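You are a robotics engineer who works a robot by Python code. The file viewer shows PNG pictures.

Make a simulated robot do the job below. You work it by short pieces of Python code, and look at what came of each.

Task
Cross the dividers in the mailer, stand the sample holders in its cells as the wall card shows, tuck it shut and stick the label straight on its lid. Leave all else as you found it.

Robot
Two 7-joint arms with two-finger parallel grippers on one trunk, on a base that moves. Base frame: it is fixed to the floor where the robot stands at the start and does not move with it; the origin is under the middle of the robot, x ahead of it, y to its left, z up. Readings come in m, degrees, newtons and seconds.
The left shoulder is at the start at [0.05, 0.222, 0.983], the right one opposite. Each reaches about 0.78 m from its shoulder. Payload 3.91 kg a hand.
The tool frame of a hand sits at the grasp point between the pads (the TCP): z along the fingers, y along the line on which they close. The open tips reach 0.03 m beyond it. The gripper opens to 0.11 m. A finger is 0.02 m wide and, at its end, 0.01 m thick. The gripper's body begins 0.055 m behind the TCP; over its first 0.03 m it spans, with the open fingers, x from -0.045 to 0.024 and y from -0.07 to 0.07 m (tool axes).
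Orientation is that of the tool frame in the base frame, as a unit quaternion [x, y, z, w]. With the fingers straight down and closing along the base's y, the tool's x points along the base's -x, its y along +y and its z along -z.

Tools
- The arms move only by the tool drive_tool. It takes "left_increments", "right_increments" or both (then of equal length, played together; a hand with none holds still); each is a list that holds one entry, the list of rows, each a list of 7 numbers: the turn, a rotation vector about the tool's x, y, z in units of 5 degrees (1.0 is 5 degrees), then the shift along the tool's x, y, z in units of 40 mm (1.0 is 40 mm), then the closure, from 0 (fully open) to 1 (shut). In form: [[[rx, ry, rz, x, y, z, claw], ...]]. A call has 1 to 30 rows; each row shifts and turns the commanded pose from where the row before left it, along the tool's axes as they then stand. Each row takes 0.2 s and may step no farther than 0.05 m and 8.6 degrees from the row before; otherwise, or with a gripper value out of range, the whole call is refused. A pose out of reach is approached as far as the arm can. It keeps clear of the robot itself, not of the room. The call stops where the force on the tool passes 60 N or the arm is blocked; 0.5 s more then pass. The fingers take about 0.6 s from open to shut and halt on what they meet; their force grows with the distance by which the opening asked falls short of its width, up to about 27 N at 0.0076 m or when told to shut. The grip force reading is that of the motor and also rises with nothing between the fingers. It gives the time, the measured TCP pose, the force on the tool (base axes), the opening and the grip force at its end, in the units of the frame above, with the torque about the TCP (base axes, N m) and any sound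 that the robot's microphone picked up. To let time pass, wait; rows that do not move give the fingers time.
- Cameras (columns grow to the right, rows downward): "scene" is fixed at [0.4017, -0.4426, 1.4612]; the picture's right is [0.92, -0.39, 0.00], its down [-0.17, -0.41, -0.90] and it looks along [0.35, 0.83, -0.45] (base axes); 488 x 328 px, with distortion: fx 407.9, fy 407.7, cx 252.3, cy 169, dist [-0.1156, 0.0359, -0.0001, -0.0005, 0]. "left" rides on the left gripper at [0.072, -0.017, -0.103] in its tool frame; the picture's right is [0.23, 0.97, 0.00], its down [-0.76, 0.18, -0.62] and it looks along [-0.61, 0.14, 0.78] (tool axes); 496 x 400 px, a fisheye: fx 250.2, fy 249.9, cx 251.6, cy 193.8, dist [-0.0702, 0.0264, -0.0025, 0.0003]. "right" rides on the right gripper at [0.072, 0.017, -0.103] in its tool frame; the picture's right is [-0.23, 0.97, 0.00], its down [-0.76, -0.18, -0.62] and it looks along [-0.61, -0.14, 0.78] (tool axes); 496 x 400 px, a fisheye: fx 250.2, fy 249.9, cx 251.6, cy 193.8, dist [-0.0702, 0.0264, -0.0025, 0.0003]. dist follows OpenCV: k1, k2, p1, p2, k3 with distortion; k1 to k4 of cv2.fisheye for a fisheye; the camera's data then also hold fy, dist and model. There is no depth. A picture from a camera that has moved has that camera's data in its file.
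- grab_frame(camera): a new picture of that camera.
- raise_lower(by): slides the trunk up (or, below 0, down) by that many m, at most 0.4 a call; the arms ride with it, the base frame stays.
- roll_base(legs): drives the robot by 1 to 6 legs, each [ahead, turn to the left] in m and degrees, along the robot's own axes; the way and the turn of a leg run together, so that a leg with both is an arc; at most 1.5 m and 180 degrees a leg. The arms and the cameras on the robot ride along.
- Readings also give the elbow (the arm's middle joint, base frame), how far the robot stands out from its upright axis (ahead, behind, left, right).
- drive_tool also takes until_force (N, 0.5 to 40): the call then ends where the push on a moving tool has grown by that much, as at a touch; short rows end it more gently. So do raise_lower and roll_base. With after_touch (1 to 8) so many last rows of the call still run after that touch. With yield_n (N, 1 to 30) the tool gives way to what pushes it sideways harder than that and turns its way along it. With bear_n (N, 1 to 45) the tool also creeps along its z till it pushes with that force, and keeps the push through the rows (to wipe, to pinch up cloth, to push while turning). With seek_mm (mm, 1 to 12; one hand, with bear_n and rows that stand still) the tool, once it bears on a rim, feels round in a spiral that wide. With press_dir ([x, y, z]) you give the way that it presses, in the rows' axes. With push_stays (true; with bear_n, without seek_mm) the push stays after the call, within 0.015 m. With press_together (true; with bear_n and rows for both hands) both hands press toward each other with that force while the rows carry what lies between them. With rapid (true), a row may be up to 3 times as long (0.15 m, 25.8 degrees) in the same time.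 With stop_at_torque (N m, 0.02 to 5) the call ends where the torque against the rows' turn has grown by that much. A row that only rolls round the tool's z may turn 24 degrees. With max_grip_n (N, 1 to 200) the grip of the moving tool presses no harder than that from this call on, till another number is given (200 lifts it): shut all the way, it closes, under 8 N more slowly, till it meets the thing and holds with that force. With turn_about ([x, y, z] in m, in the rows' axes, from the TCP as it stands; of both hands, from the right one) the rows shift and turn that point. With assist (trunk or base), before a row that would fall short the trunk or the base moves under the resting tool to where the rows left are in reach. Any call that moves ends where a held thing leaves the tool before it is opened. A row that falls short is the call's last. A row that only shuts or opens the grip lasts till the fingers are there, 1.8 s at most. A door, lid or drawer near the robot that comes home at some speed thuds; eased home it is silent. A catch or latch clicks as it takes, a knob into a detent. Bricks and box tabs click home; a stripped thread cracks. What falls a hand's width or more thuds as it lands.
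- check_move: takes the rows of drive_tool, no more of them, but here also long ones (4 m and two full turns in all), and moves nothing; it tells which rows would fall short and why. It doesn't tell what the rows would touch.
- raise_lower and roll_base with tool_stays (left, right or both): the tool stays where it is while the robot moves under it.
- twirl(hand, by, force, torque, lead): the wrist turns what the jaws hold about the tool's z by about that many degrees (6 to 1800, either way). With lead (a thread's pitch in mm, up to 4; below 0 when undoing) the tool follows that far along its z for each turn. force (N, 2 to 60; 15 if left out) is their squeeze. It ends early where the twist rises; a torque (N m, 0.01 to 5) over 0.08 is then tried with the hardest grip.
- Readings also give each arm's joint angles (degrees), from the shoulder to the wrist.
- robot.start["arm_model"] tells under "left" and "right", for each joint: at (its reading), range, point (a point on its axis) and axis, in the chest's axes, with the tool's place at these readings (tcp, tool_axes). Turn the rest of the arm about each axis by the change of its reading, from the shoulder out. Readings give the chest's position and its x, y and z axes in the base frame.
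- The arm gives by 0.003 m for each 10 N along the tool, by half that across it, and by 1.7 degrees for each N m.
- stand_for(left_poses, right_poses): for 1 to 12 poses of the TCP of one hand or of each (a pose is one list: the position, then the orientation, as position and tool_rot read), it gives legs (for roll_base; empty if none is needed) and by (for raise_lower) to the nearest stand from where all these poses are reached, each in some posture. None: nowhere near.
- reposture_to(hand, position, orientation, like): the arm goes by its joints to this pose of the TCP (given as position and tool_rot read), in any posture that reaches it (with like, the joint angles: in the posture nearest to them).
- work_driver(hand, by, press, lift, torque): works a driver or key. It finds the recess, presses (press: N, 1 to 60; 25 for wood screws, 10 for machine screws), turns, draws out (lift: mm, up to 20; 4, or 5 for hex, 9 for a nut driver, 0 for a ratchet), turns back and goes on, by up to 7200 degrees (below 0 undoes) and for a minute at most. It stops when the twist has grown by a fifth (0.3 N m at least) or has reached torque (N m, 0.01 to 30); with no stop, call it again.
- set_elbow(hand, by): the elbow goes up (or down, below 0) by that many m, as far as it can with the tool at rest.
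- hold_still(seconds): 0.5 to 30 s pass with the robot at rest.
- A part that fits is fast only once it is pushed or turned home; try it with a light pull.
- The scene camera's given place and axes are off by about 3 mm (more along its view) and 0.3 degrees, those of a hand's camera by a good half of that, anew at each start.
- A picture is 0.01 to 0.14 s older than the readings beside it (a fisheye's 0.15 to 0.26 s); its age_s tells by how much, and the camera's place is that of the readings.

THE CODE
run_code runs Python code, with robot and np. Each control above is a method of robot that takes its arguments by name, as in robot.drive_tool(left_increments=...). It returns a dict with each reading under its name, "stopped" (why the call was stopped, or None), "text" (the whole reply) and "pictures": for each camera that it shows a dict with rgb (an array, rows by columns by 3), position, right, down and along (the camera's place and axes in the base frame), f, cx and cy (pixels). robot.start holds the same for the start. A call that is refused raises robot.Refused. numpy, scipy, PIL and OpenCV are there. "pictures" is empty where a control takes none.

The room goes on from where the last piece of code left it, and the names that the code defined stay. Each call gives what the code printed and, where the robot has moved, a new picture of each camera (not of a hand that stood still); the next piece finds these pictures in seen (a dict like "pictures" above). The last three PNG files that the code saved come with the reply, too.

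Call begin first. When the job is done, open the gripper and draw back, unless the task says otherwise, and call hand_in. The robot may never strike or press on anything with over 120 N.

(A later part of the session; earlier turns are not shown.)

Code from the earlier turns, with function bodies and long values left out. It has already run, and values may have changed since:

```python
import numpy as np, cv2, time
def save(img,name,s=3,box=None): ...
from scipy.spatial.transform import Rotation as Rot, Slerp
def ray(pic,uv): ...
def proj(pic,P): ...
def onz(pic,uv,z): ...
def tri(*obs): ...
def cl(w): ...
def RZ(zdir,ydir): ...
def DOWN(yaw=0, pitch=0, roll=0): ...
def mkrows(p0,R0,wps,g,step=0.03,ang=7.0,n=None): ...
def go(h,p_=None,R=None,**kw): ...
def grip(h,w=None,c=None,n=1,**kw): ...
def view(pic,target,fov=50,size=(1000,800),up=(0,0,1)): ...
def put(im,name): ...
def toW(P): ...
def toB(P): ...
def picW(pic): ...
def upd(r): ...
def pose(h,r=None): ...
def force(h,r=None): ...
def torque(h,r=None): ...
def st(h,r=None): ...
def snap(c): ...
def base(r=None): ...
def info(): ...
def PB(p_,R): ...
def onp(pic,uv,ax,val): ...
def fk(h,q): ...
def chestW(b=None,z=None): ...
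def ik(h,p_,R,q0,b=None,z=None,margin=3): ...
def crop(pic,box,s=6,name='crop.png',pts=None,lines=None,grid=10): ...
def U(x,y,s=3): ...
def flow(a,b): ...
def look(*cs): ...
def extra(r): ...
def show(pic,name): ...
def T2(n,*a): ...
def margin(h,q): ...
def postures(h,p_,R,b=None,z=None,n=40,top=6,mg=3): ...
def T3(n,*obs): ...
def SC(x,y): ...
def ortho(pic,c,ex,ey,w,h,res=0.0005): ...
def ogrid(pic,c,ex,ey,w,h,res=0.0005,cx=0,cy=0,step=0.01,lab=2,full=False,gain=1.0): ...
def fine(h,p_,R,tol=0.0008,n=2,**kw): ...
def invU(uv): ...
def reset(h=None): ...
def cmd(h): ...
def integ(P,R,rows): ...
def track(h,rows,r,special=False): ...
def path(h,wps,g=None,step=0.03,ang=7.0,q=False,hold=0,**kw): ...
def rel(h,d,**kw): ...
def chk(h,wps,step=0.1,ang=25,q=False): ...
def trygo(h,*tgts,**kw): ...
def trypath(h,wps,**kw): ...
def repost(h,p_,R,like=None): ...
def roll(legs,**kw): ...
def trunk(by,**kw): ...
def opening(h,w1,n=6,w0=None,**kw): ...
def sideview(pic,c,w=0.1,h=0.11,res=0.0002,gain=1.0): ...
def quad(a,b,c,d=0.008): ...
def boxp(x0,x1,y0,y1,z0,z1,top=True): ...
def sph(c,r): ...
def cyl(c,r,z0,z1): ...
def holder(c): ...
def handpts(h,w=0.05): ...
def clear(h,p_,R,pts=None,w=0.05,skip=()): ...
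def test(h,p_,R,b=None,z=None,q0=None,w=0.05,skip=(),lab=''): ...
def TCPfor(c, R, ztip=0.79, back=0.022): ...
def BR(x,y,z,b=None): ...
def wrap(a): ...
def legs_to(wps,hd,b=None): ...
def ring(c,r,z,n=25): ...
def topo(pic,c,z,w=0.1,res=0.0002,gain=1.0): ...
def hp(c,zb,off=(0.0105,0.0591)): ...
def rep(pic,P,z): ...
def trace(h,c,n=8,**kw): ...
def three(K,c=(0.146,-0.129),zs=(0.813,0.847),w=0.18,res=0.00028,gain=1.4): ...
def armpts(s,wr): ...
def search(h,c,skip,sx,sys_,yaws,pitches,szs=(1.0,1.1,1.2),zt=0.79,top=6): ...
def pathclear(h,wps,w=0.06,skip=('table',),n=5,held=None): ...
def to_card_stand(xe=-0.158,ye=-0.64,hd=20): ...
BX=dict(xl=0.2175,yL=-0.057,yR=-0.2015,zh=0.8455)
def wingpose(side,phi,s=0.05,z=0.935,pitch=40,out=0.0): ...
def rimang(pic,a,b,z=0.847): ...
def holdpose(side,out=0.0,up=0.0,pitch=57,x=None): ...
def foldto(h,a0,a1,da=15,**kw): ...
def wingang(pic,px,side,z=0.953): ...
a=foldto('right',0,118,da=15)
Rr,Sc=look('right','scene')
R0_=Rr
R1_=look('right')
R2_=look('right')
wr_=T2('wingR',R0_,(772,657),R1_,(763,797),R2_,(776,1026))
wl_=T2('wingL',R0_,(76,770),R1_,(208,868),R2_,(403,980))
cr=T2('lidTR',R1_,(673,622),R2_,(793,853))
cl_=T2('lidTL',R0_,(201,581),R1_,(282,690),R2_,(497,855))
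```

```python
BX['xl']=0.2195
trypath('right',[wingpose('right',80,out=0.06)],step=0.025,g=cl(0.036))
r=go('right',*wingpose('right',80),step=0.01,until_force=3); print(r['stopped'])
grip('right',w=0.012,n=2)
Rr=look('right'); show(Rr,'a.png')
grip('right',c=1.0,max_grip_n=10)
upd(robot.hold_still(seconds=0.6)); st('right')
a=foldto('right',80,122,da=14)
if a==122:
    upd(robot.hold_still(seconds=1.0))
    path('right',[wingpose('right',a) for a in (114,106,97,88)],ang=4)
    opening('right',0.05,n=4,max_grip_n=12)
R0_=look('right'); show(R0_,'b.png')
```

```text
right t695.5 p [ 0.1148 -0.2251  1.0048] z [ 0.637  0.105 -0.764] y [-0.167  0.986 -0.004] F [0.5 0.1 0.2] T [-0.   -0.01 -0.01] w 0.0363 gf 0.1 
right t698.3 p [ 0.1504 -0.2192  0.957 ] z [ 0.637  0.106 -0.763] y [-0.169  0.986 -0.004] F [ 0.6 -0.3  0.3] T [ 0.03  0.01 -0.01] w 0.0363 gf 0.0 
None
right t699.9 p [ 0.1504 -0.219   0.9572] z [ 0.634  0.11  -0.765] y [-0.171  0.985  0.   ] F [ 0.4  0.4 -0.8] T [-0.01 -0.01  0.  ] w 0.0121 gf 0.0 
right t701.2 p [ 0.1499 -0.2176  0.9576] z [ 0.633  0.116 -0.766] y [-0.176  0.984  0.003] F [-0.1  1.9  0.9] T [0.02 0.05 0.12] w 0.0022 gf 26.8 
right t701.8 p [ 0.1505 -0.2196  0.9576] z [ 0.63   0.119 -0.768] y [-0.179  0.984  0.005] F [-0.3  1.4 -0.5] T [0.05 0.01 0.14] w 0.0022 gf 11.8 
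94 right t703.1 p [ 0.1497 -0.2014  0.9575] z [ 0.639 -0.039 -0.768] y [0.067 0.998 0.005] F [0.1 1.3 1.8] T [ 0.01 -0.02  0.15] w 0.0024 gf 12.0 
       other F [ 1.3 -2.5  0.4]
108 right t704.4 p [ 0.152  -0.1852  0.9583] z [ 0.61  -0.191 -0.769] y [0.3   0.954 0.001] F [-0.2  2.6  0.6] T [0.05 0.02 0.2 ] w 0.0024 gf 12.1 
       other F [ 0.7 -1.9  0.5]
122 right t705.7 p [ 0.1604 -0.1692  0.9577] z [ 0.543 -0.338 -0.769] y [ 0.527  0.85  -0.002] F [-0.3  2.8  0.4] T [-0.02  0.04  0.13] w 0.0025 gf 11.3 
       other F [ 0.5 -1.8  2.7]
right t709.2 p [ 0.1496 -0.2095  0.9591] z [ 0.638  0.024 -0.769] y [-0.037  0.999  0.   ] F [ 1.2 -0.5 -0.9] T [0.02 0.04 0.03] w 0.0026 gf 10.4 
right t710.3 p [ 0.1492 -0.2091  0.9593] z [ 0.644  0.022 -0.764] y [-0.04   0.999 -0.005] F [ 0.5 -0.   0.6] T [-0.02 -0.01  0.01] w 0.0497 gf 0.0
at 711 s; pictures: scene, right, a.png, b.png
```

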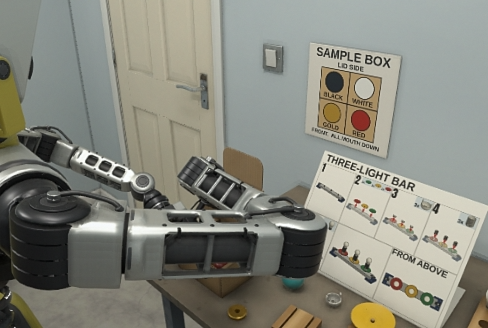

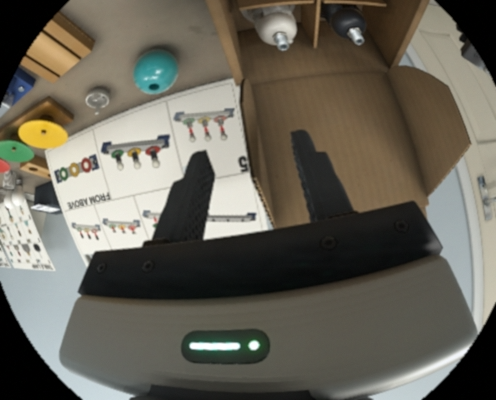

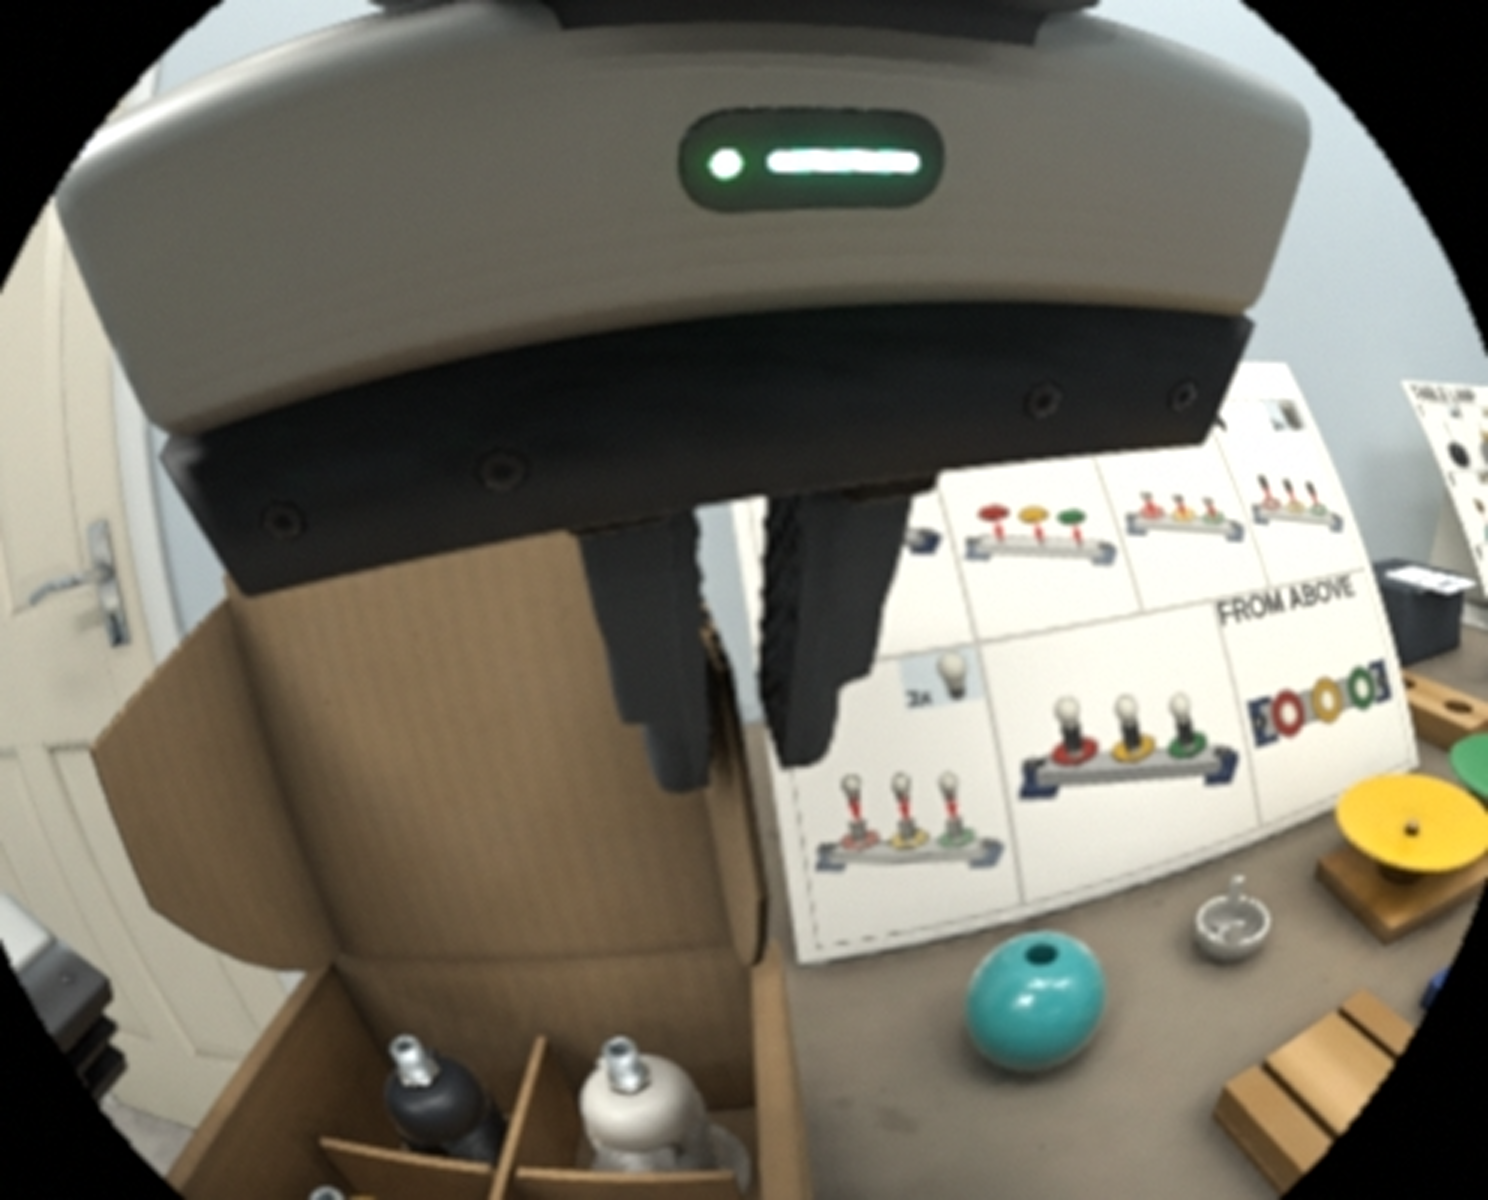

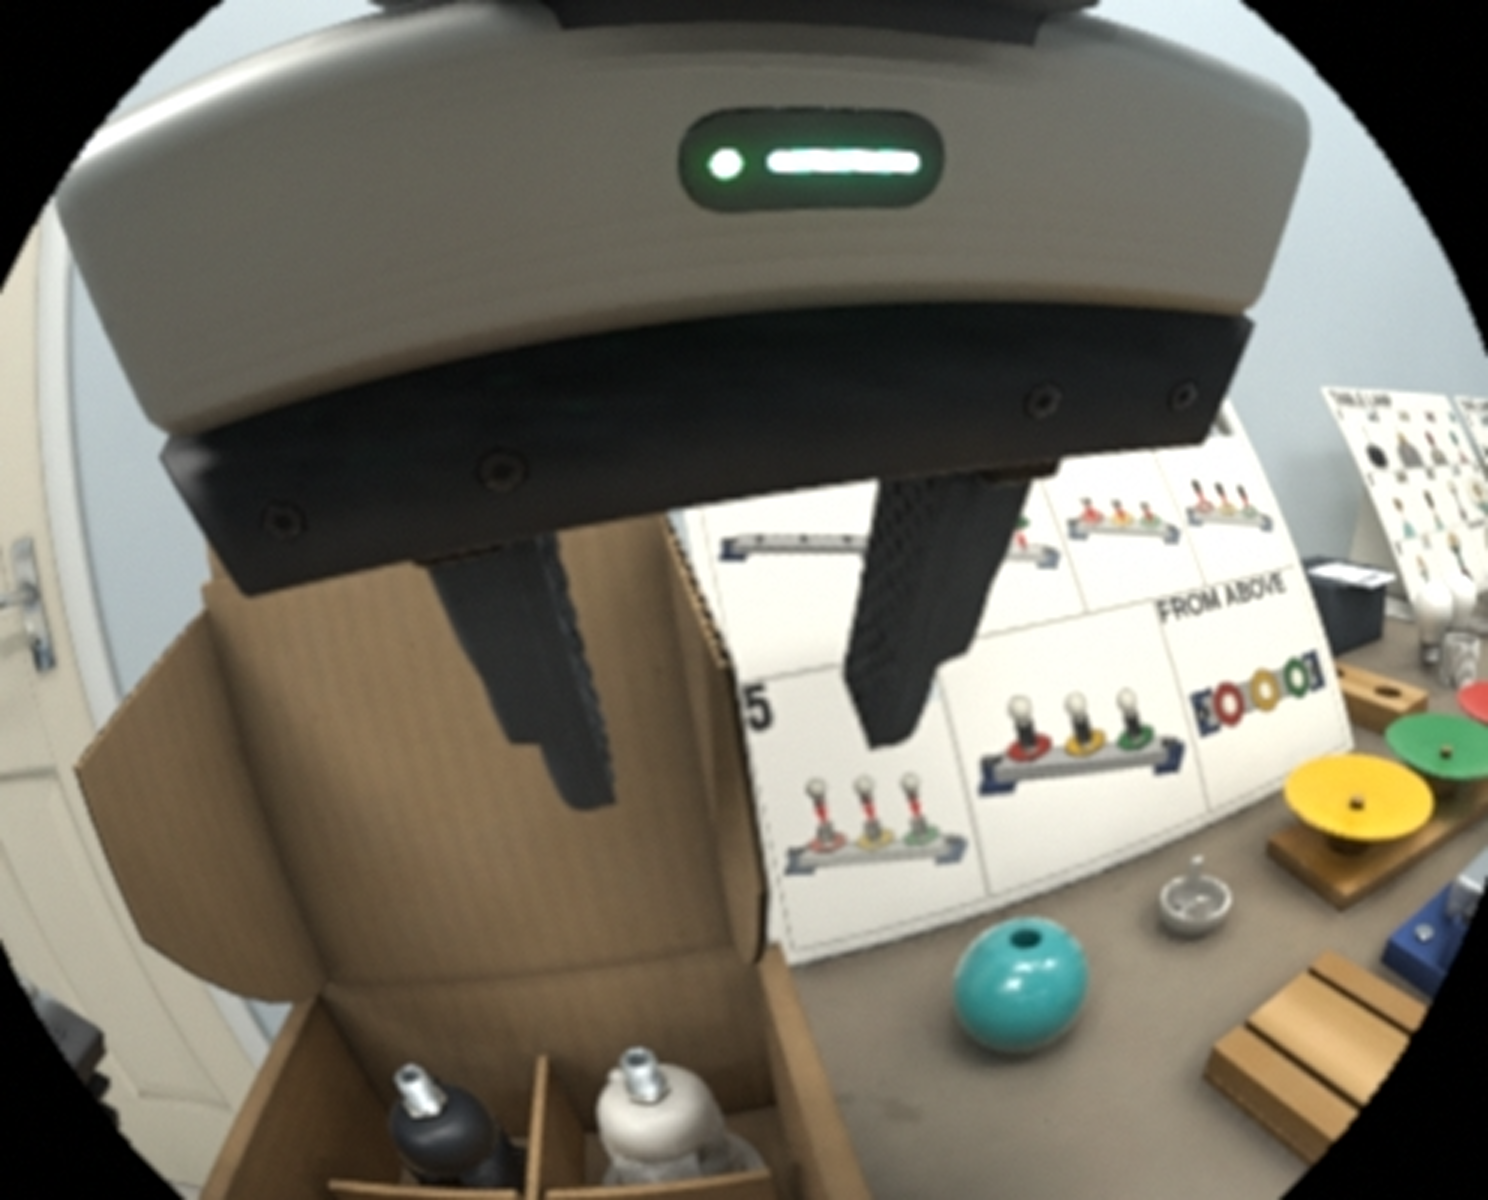

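```python
BX['xl']=0.221; wingang(R0_,(727,668),'right',z=0.954); BX['xl']=0.2195
go('right',*wingpose('right',88,out=0.07),step=0.02)
R1_=look('right'); show(R1_,'a.png')
HX,HZ,LL=0.2165,0.8445,0.1408
def flappose(lam,psi,s=0.047,y=-0.12,gam=30,out=0.0):
    l=np.radians(lam); t=np.radians(lam+psi)
    C=np.array([HX-LL*np.sin(l),y,HZ+LL*np.cos(l)]); e=np.array([-np.sin(t),0,np.cos(t)])
    R=Rot.from_rotvec([0,-t,0])*DOWN(90,gam)
    return C+s*e-R.apply([0,0,0.03+out]),R
for gam in (20,30,40):
    wps=[((0.12,-0.22,1.13),DOWN(45,35)),flappose(-2.3,0,gam=gam,out=0.05),flappose(-2.3,0,gam=gam)]+[flappose(-2.3-22*max(0,(ps-40)/82),ps,gam=gam) for ps in (20,40,60,80,100,122)]
    print(gam); chk('right',wps); pathclear('right',wps,0.01,('lid',))
```

```text
corner [ 0.1569 -0.209   0.954 ] r 0.0642 ang 88.2
right t712.1 p [ 0.106  -0.2111  1.0126] z [ 0.643  0.019 -0.766] y [-0.035  0.999 -0.005] F [0.1 0.3 0.1] T [-0.02 -0.02  0.01] w 0.0497 gf 0.0 
20
every row is in reach
  seg [ 0.12 -0.22  1.13] min (999, 'bar') err 0.0 q [ 94.  47. -75. 115.  86. -73.  25.]
  seg [ 0.227 -0.147  1.107] min (999, 'bar') err 0.0 q [ 96.  10. -78.  50. 103. -92. -47.]
  seg [ 0.225 -0.13   1.06 ] min (999, 'bar') err 0.0 q [ 91.   9. -80.  52. 101. -87. -46.]
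  seg [ 0.199 -0.13   1.057] min (999, 'bar') err 0.0 q [ 91.  22. -84.  85.  85. -71. -30.]
  seg [ 0.176 -0.13   1.045] min (999, 'bar') err 0.0 q [ 90.  29. -90. 106.  57. -62. -12.]
  seg [ 0.176 -0.13   1.03 ] min (999, 'bar') err 0.0 q [ 85.  30. -94. 113.  32. -62.  -1.]
  seg [ 0.179 -0.13   1.011] min (133, 'box') err 0.0 q [ 77.  30. -97. 114.   5. -63.   6.]
  seg [ 0.187 -0.13   0.989] min (97, 'box') err 0.0 q [  69.   28. -101.  109.  -22.  -63.   13.]
  seg [ 0.2   -0.13   0.963] min (51, 'box') err 0.0 q [  62.   25. -104.   95.  -49.  -64.   25.]
30
every row is in reach
  seg [ 0.12 -0.22  1.13] min (999, 'bar') err 0.0 q [ 94.  47. -75. 115.  86. -73.  25.]
  seg [ 0.227 -0.16   1.101] min (999, 'bar') err 0.0 q [ 91.  17. -74.  57. 106. -86. -49.]
  seg [ 0.225 -0.135  1.058] min (999, 'bar') err 0.0 q [ 87.  14. -76.  57. 104. -81. -48.]
  seg [ 0.2   -0.135  1.055] min (999, 'bar') err 0.0 q [ 86.  27. -80.  87.  88. -64. -36.]
  seg [ 0.178 -0.135  1.043] min (999, 'bar') err 0.0 q [ 83.  34. -84. 107.  60. -53. -21.]
  seg [ 0.178 -0.135  1.029] min (999, 'bar') err 0.0 q [ 77.  36. -86. 113.  34. -50. -12.]
  seg [ 0.181 -0.135  1.01 ] min (127, 'box') err 0.0 q [ 66.  36. -85. 113.   6. -47.  -6.]
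  seg [ 0.189 -0.135  0.989] min (93, 'box') err 0.0 q [ 54.  34. -82. 108. -24. -42.   1.]
  seg [ 0.202 -0.135  0.963] min (50, 'box') err 0.0 q [ 42.  29. -76.  95. -64. -35.  19.]
40
every row is in reach
  seg [ 0.12 -0.22  1.13] min (999, 'bar') err 0.0 q [ 94.  47. -75. 115.  86. -73.  25.]
  seg [ 0.226 -0.171  1.093] min (999, 'bar') err 0.0 q [ 86.  22. -70.  61. 111. -81. -52.]
  seg [ 0.225 -0.139  1.055] min (999, 'bar') err 0.0 q [ 83.  19. -72.  61. 109. -76. -51.]
  seg [ 0.201 -0.139  1.052] min (999, 'bar') err 0.0 q [ 80.  30. -75.  87.  94. -58. -45.]
  seg [ 0.179 -0.139  1.041] min (999, 'bar') err 0.0 q [ 77.  38. -79. 105.  68. -44. -34.]
  seg [ 0.18  -0.139  1.027] min (999, 'bar') err 0.0 q [ 69.  40. -79. 110.  43. -37. -27.]
  seg [ 0.184 -0.139  1.009] min (121, 'box') err 0.0 q [ 57.  39. -74. 110.  16. -32. -24.]
  seg [ 0.192 -0.139  0.988] min (90, 'box') err 0.0 q [ 42.  35. -64. 105.  -9. -22. -23.]
  seg [ 0.205 -0.139  0.963] min (50, 'box') err 0.0 q [ 23.  21. -43.  93. -36.  -0. -28.]
at 713 s; pictures: scene, right, a.png
```

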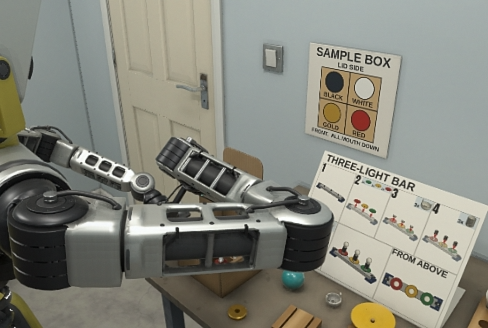

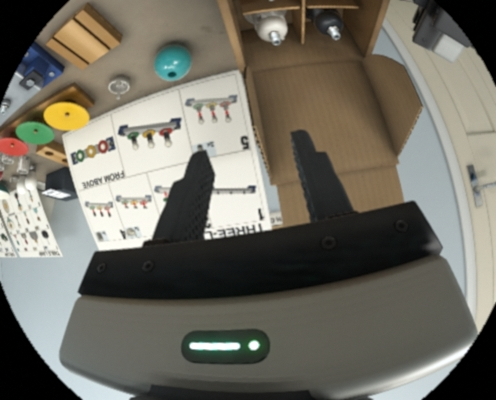

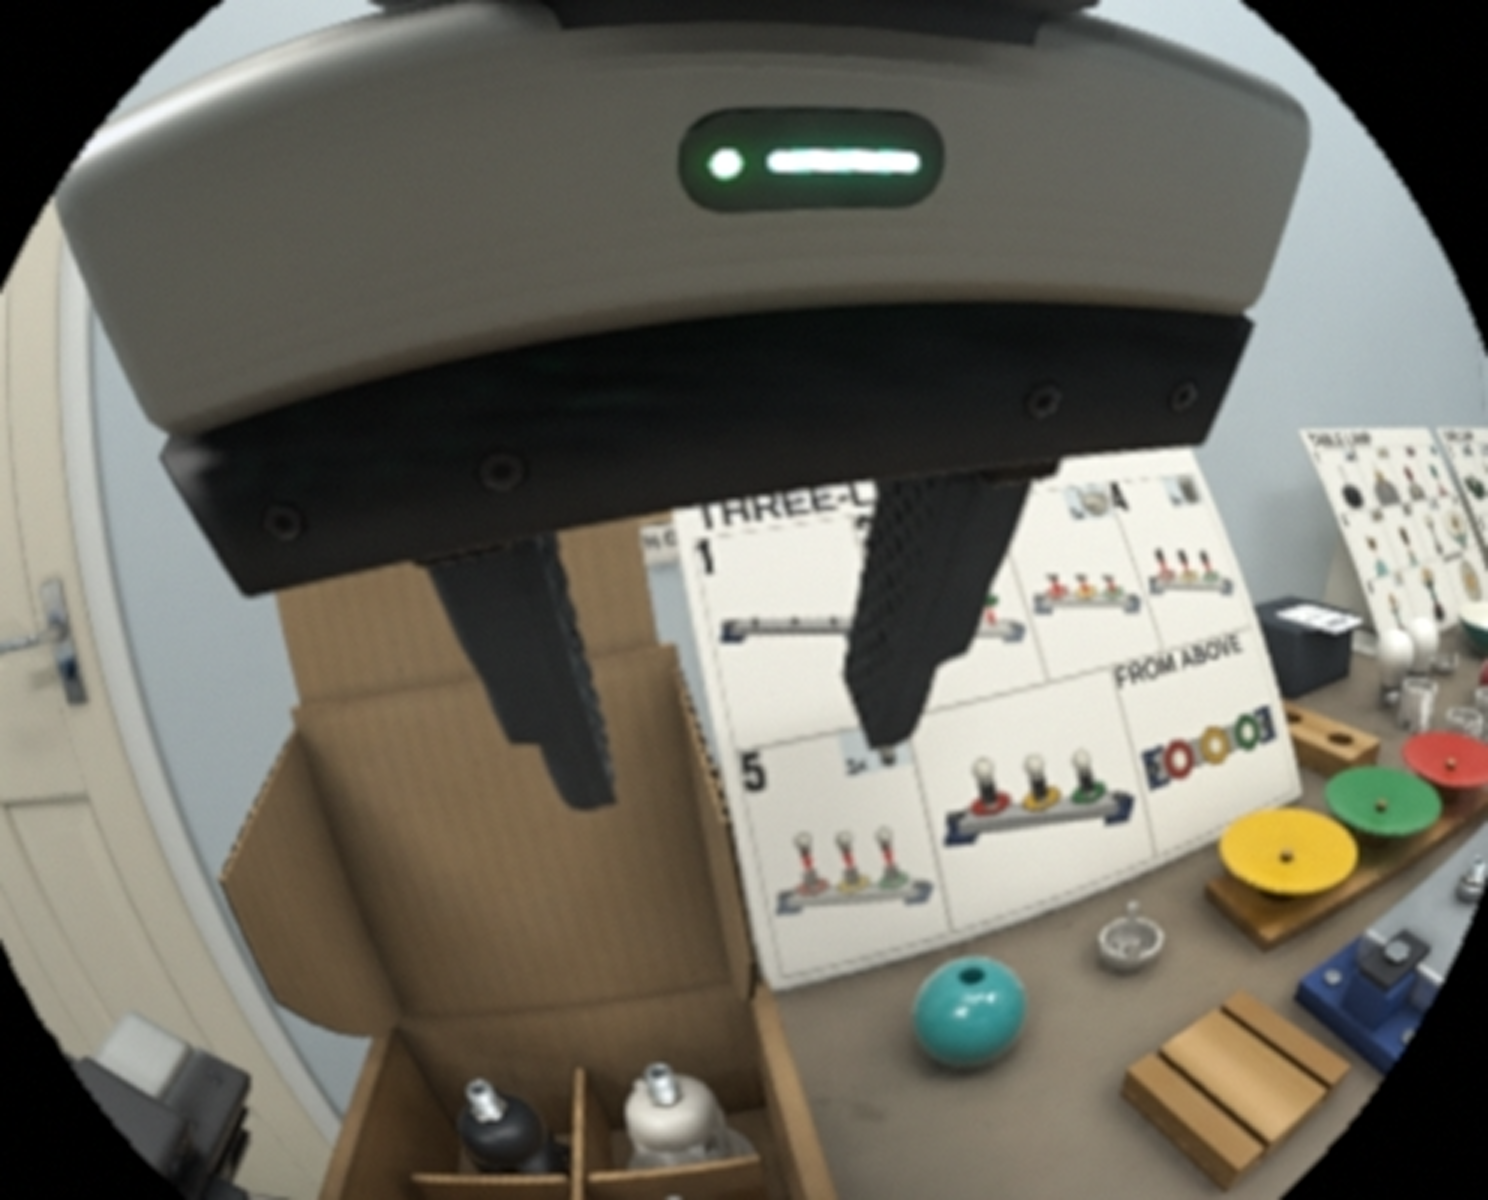

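```python
T2('wingR',R0_,(727,668),R1_,(728,820)); T2('wingL',R0_,(80,770),R1_,(223,882)); T2('lidTL',R0_,(203,587),R1_,(294,709))
FP=dict(gam=20,y=-0.125)
trypath('right',[((0.12,-0.22,1.13),DOWN(45,30)),flappose(-3,0,out=0.05,**FP)],g=cl(0.04),step=0.025)
R2_=look('right'); show(R2_,'b.png')
```

```text
wingR [ 0.1547 -0.2089  0.9548] [0.2, 0.2]
wingL [ 0.1531 -0.0552  0.9539] [0.1, 0.1]
lidTL [ 0.2256 -0.0613  0.9852] [0.6, 0.6]
right t716.0 p [ 0.2303 -0.154   1.1068] z [-0.053  0.341 -0.939] y [-0.998  0.001  0.057] F [0.6 0.3 0.3] T [0.04 0.05 0.03] w 0.0399 gf 0.0
at 716 s; pictures: scene, right, b.png
```

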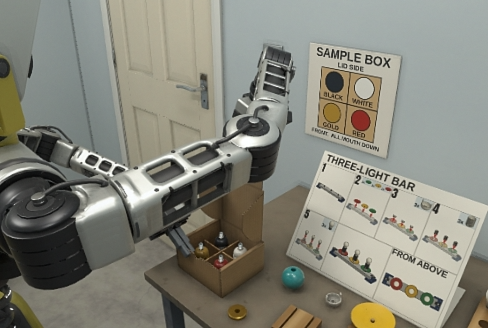

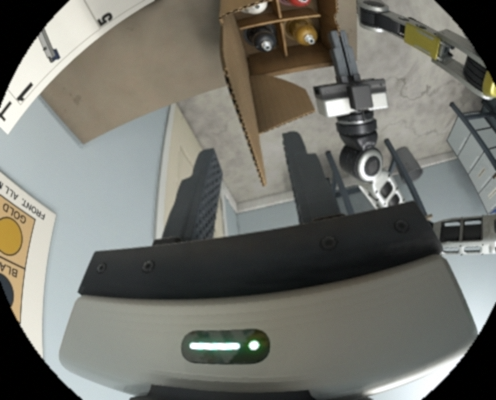

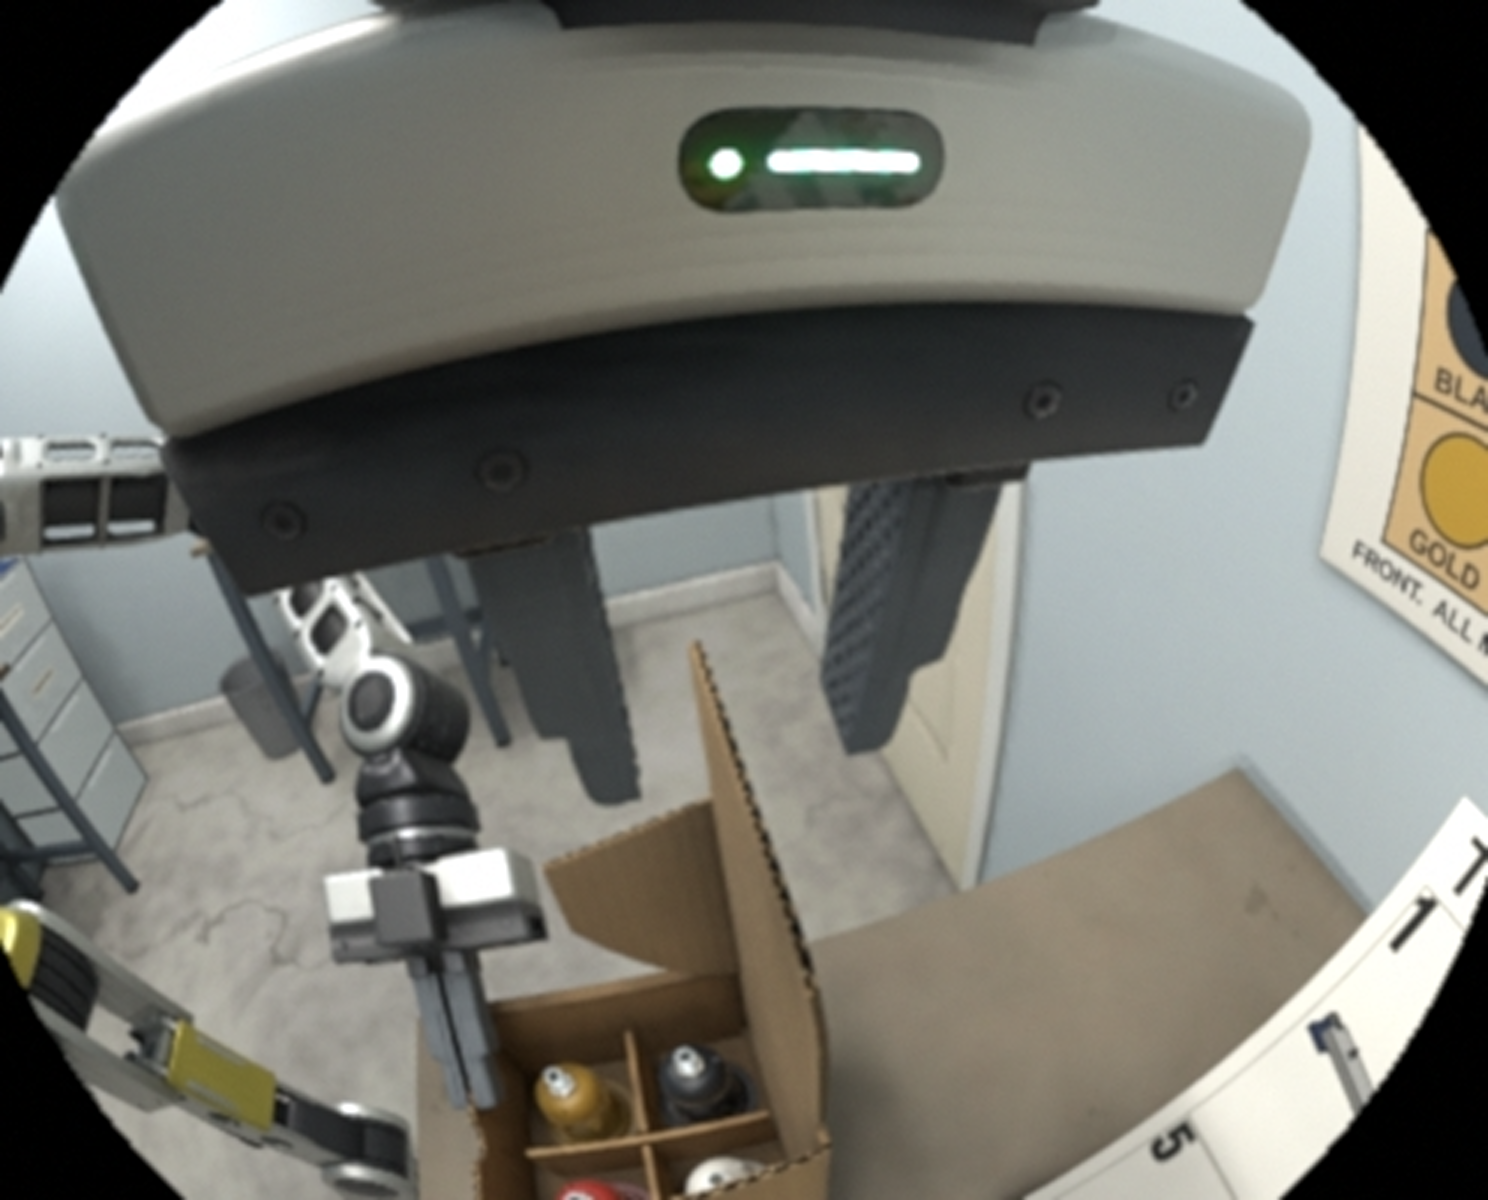

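```python
for px in ((712,690),(760,830),(805,950)): print(onz(R2_,U(*px),1.057))
T2('wingL',R0_,(80,770),R1_,(223,882),R2_,(545,867)); T2('lidTL',R0_,(203,587),R1_,(294,709),R2_,(711,797)); T2('lidTR',R1_,(677,645),R2_,(827,1128))
r=go('right',*flappose(-3.7,0,**FP),step=0.01,until_force=3); print(r['stopped'])
grip('right',w=0.014,n=2)
R3_=look('right'); show(R3_,'b.png')
```

```text
[ 0.2306 -0.0984  1.057 ]
[ 0.2307 -0.151   1.057 ]
[ 0.2312 -0.1841  1.057 ]
wingL [ 0.1534 -0.055   0.9537] [0.1, 0.2, 0.1]
lidTL [ 0.2248 -0.0629  0.9845] [1.5, 1.5, 2.7]
lidTR [ 0.2285 -0.2032  0.9861] [2.9, 2.9]
right t719.0 p [ 0.2314 -0.1354  1.0612] z [-0.065  0.344 -0.937] y [-0.998  0.002  0.07 ] F [-0.6  0.3 -0.5] T [ 0.05 -0.02  0.01] w 0.0399 gf 0.1 
None
right t720.9 p [ 0.2313 -0.1359  1.0625] z [-0.061  0.342 -0.938] y [-0.998  0.004  0.066] F [-0.7 -0.8  0.7] T [-0.01  0.01 -0.02] w 0.0145 gf 0.1
at 721 s; pictures: scene, right, b.png
```

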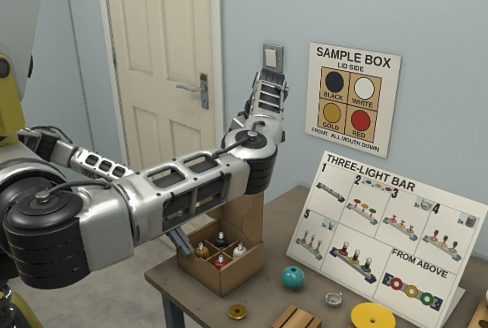

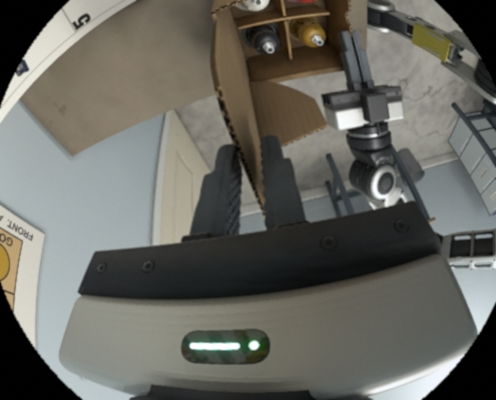

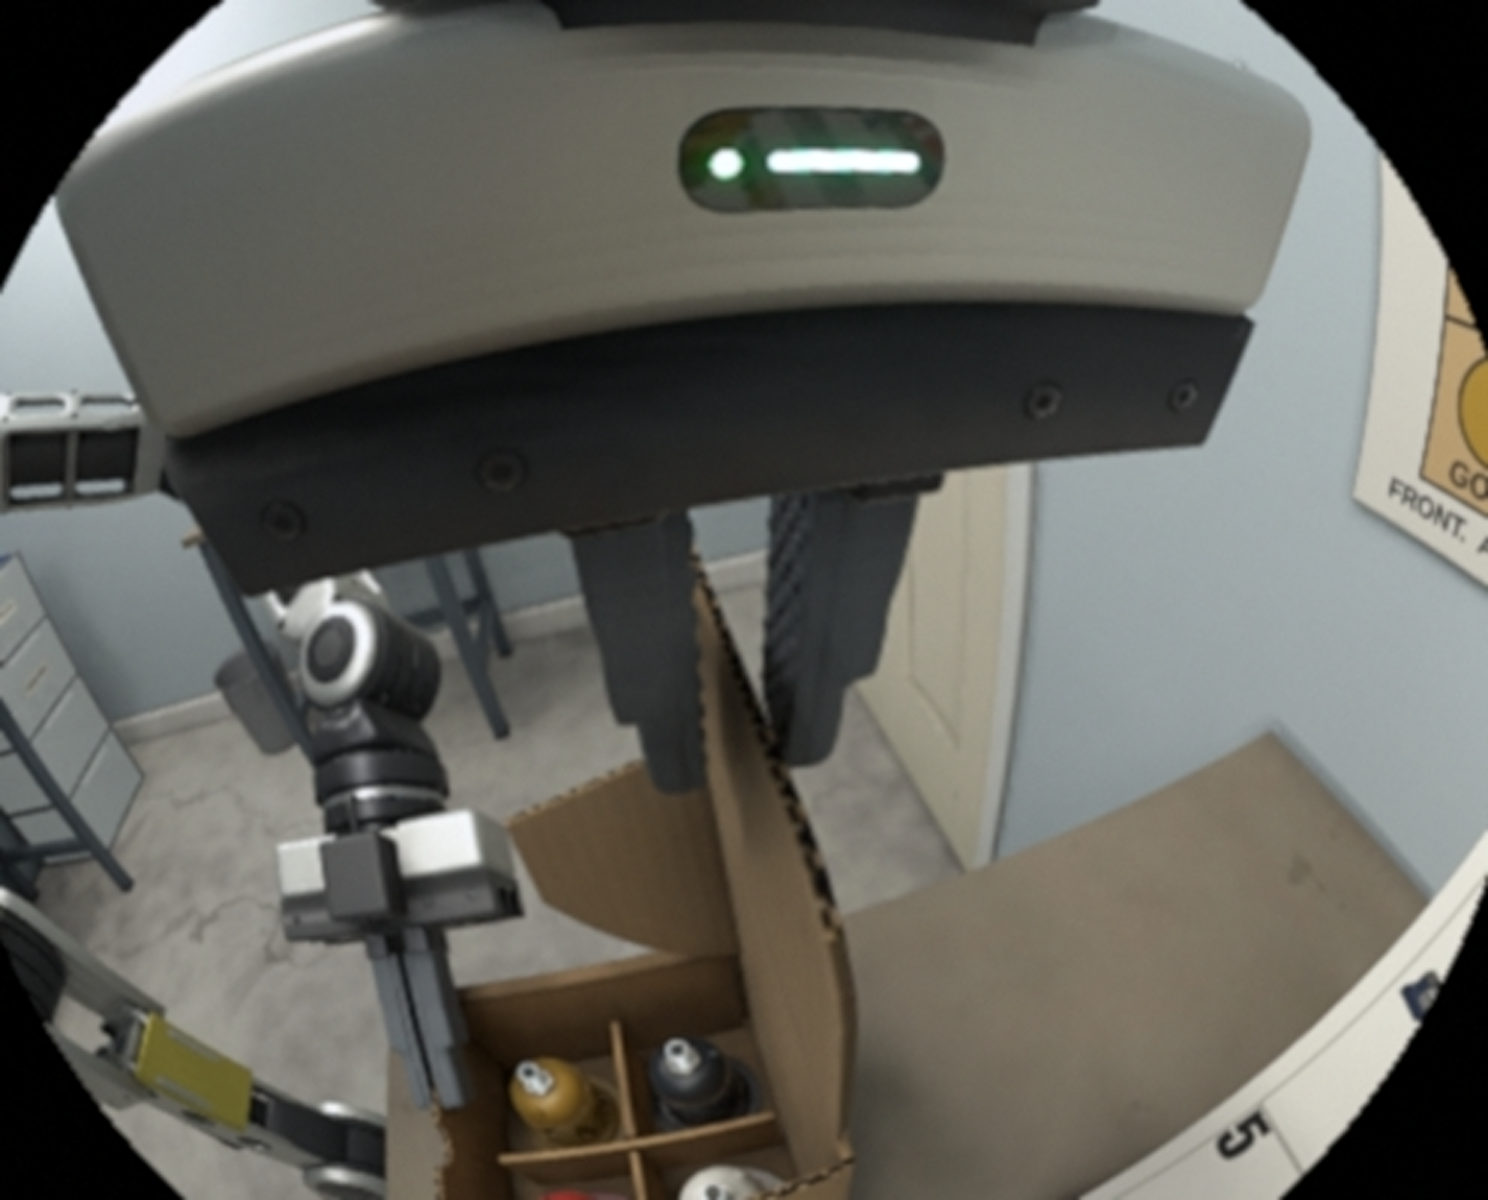

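```python
grip('right',c=1.0,max_grip_n=9)
upd(robot.hold_still(seconds=0.6)); st('right')
lamf=lambda ps: -3.7-18*max(0,(ps-40)/82)
def flapto(a0,a1,da=15,lf=None):
    lf=lf or lamf
    A=np.linspace(a0,a1,int(np.ceil(abs(a1-a0)/da))+1)
    for b0,b1 in zip(A[:-1],A[1:]):
        r=path('right',[flappose(lf(a),a,**FP) for a in np.linspace(b0,b1,4)[1:]],ang=6,hold=3,q=True)
        print('%.0f'%b1,end=' '); st('right'); print('       other F',np.round(force('left'),1))
        if r['stopped'] or np.linalg.norm(force('right'))>10: print('STOP',r['stopped']); return b1
    return a1
a=flapto(0,80,da=16)
Rr,Sc=look('right','scene')
show(Rr,'b.png'); save(Sc['rgb'][100:300,130:330],'c.png',5)
```

```text
right t722.1 p [ 0.2324 -0.1354  1.0613] z [-0.059  0.343 -0.937] y [-0.998  0.003  0.064] F [-0.2  0.8 -0.1] T [-0.01  0.   -0.01] w 0.0025 gf 15.8 
right t722.7 p [ 0.2322 -0.1355  1.0613] z [-0.059  0.343 -0.937] y [-0.998  0.003  0.064] F [1.  0.1 0.2] T [-0.02 -0.04  0.03] w 0.0024 gf 8.8 
16 right t724.0 p [ 0.2096 -0.136   1.0597] z [ 0.2    0.344 -0.918] y [-0.977  0.003 -0.212] F [-0.6 -0.5  3.8] T [-0.11  0.12  0.04] w 0.0031 gf 9.4 
       other F [ 1.2 -0.7  2.3]
32 right t725.3 p [ 0.1892 -0.1344  1.0514] z [ 0.442  0.339 -0.83 ] y [-0.882 -0.004 -0.471] F [-1.7 -0.4  3.7] T [-0.15  0.1  -0.04] w 0.0031 gf 8.6 
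       other F [ 1.3 -0.8  2.4]
48 right t726.6 p [ 0.1773 -0.1356  1.0419] z [ 0.636  0.345 -0.69 ] y [-0.736 -0.001 -0.677] F [-1.3 -0.7  3.5] T [-0.06  0.07 -0.1 ] w 0.0031 gf 8.6 
       other F [0.4 0.4 2.9]
64 right t727.9 p [ 0.1766 -0.1361  1.0294] z [ 0.769  0.347 -0.536] y [-0.572  0.001 -0.82 ] F [-1.9 -0.   4.6] T [-0.06 -0.03 -0.08] w 0.0031 gf 8.7 
       other F [0.7 0.9 2.8]
80 right t729.2 p [ 0.1775 -0.1353  1.0118] z [ 0.868  0.347 -0.354] y [-0.377 -0.001 -0.926] F [-1.6 -1.5  3. ] T [-0.01 -0.09 -0.04] w 0.0031 gf 8.5 
       other F [1.3 1.4 1.6]
at 730 s; pictures: scene, right, b.png, c.png
```

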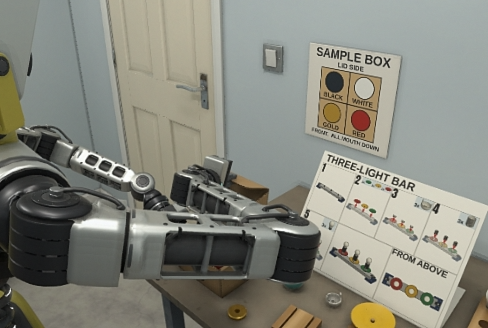

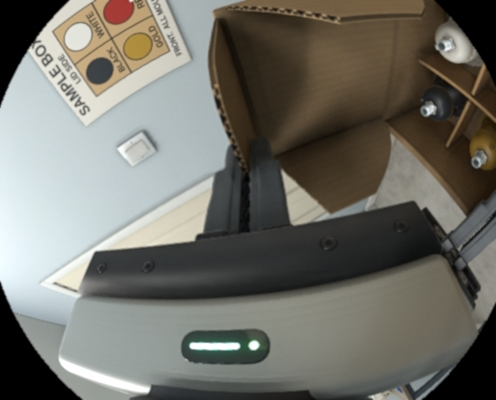

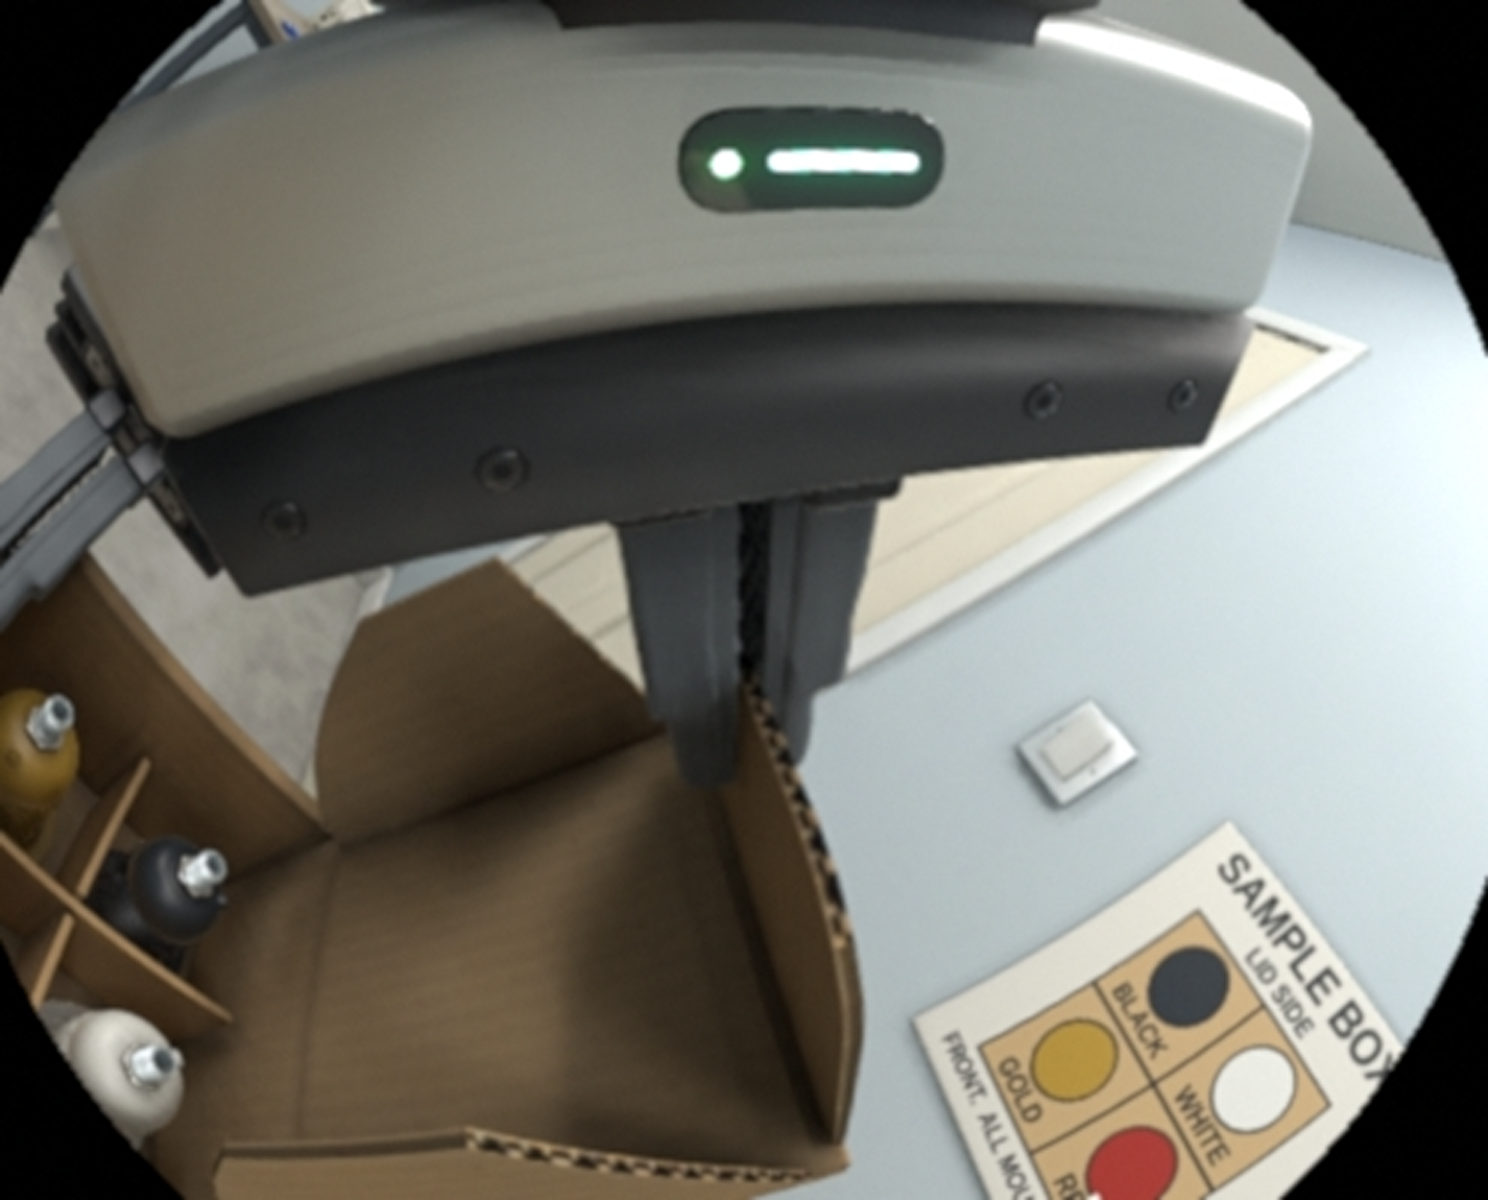

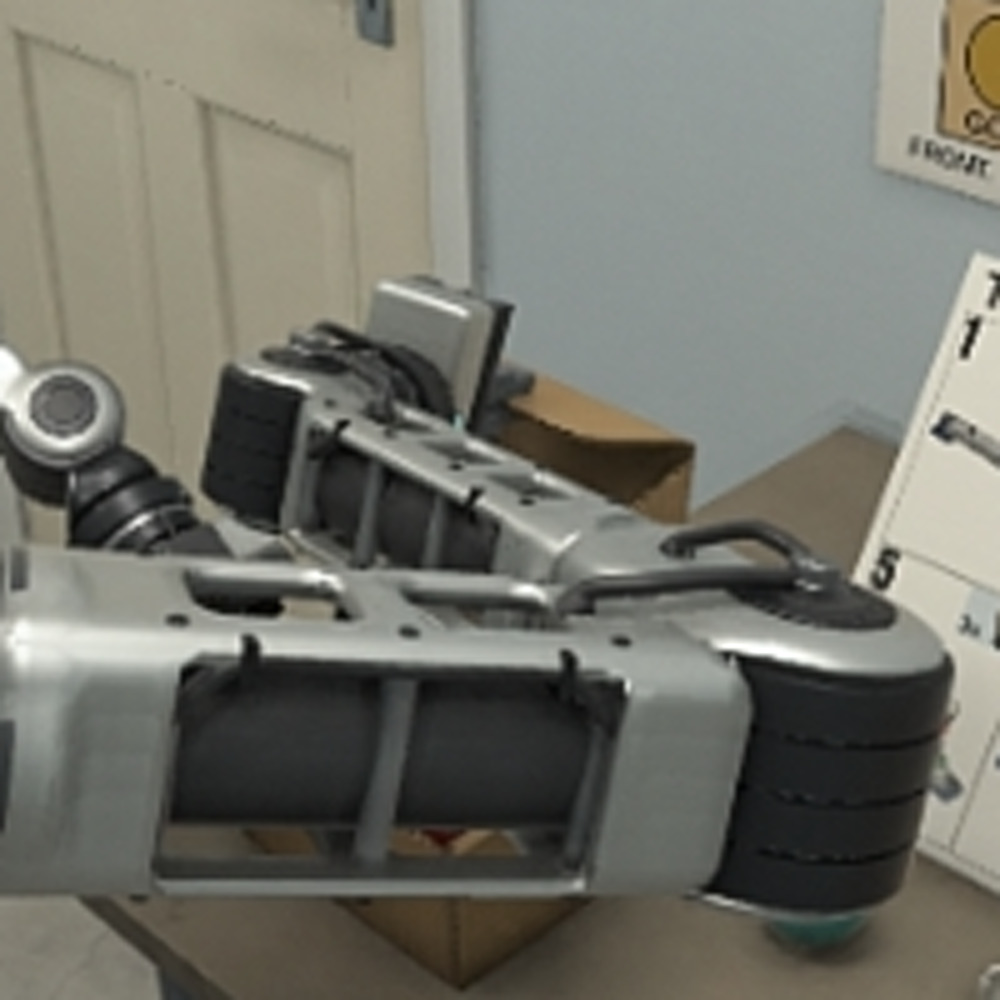

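```python
a=flapto(80,123,da=15)
Rr=look('right'); show(Rr,'a.png')
if a==123:
    upd(robot.hold_still(seconds=0.5))
    l1=lamf(123)
    path('right',[flappose(l1+(-5-l1)*f,123+(88-123)*f,**FP) for f in np.linspace(0,1,7)[1:]],ang=5)
    opening('right',0.05,n=4,max_grip_n=12)
R0_,Sc=look('right','scene')
show(R0_,'b.png'); save(Sc['rgb'][100:300,130:330],'c.png',5)
```

```text
94 right t731.0 p [ 0.1786 -0.1356  0.9968] z [ 0.921  0.347 -0.178] y [-0.189 -0.    -0.982] F [-1.2 -1.   3.3] T [ 0.06 -0.16  0.07] w 0.0031 gf 8.3 
       other F [0.8 1.  1.7]
109 right t732.3 p [ 0.1858 -0.136   0.9795] z [0.938 0.345 0.009] y [ 0.008  0.004 -1.   ] F [-1.   0.4  4.9] T [ 0.05 -0.19 -0.2 ] w 0.0031 gf 8.5 
       other F [ 0.5 -0.9  2.1]
123 right t733.6 p [ 0.1945 -0.1344  0.9633] z [0.92  0.343 0.192] y [ 0.201  0.008 -0.979] F [-0.6 -2.4  4.7] T [-0.03 -0.2   0.15] w 0.0031 gf 8.9 
       other F [-0.7  0.4  1.6]
right t736.1 p [ 0.1559 -0.1349  0.9941] z [ 0.932  0.343 -0.113] y [-0.12  -0.    -0.993] F [0.2 1.5 1.1] T [-0.   -0.11 -0.17] w 0.0031 gf 8.7 
right t737.9 p [ 0.1557 -0.1352  0.9941] z [ 0.932  0.343 -0.117] y [-0.122 -0.006 -0.993] F [ 0.1 -0.5 -0.2] T [-0.03  0.03 -0.02] w 0.05 gf 0.0
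at 738 s; pictures: scene, right, a.png, b.png, c.png
```

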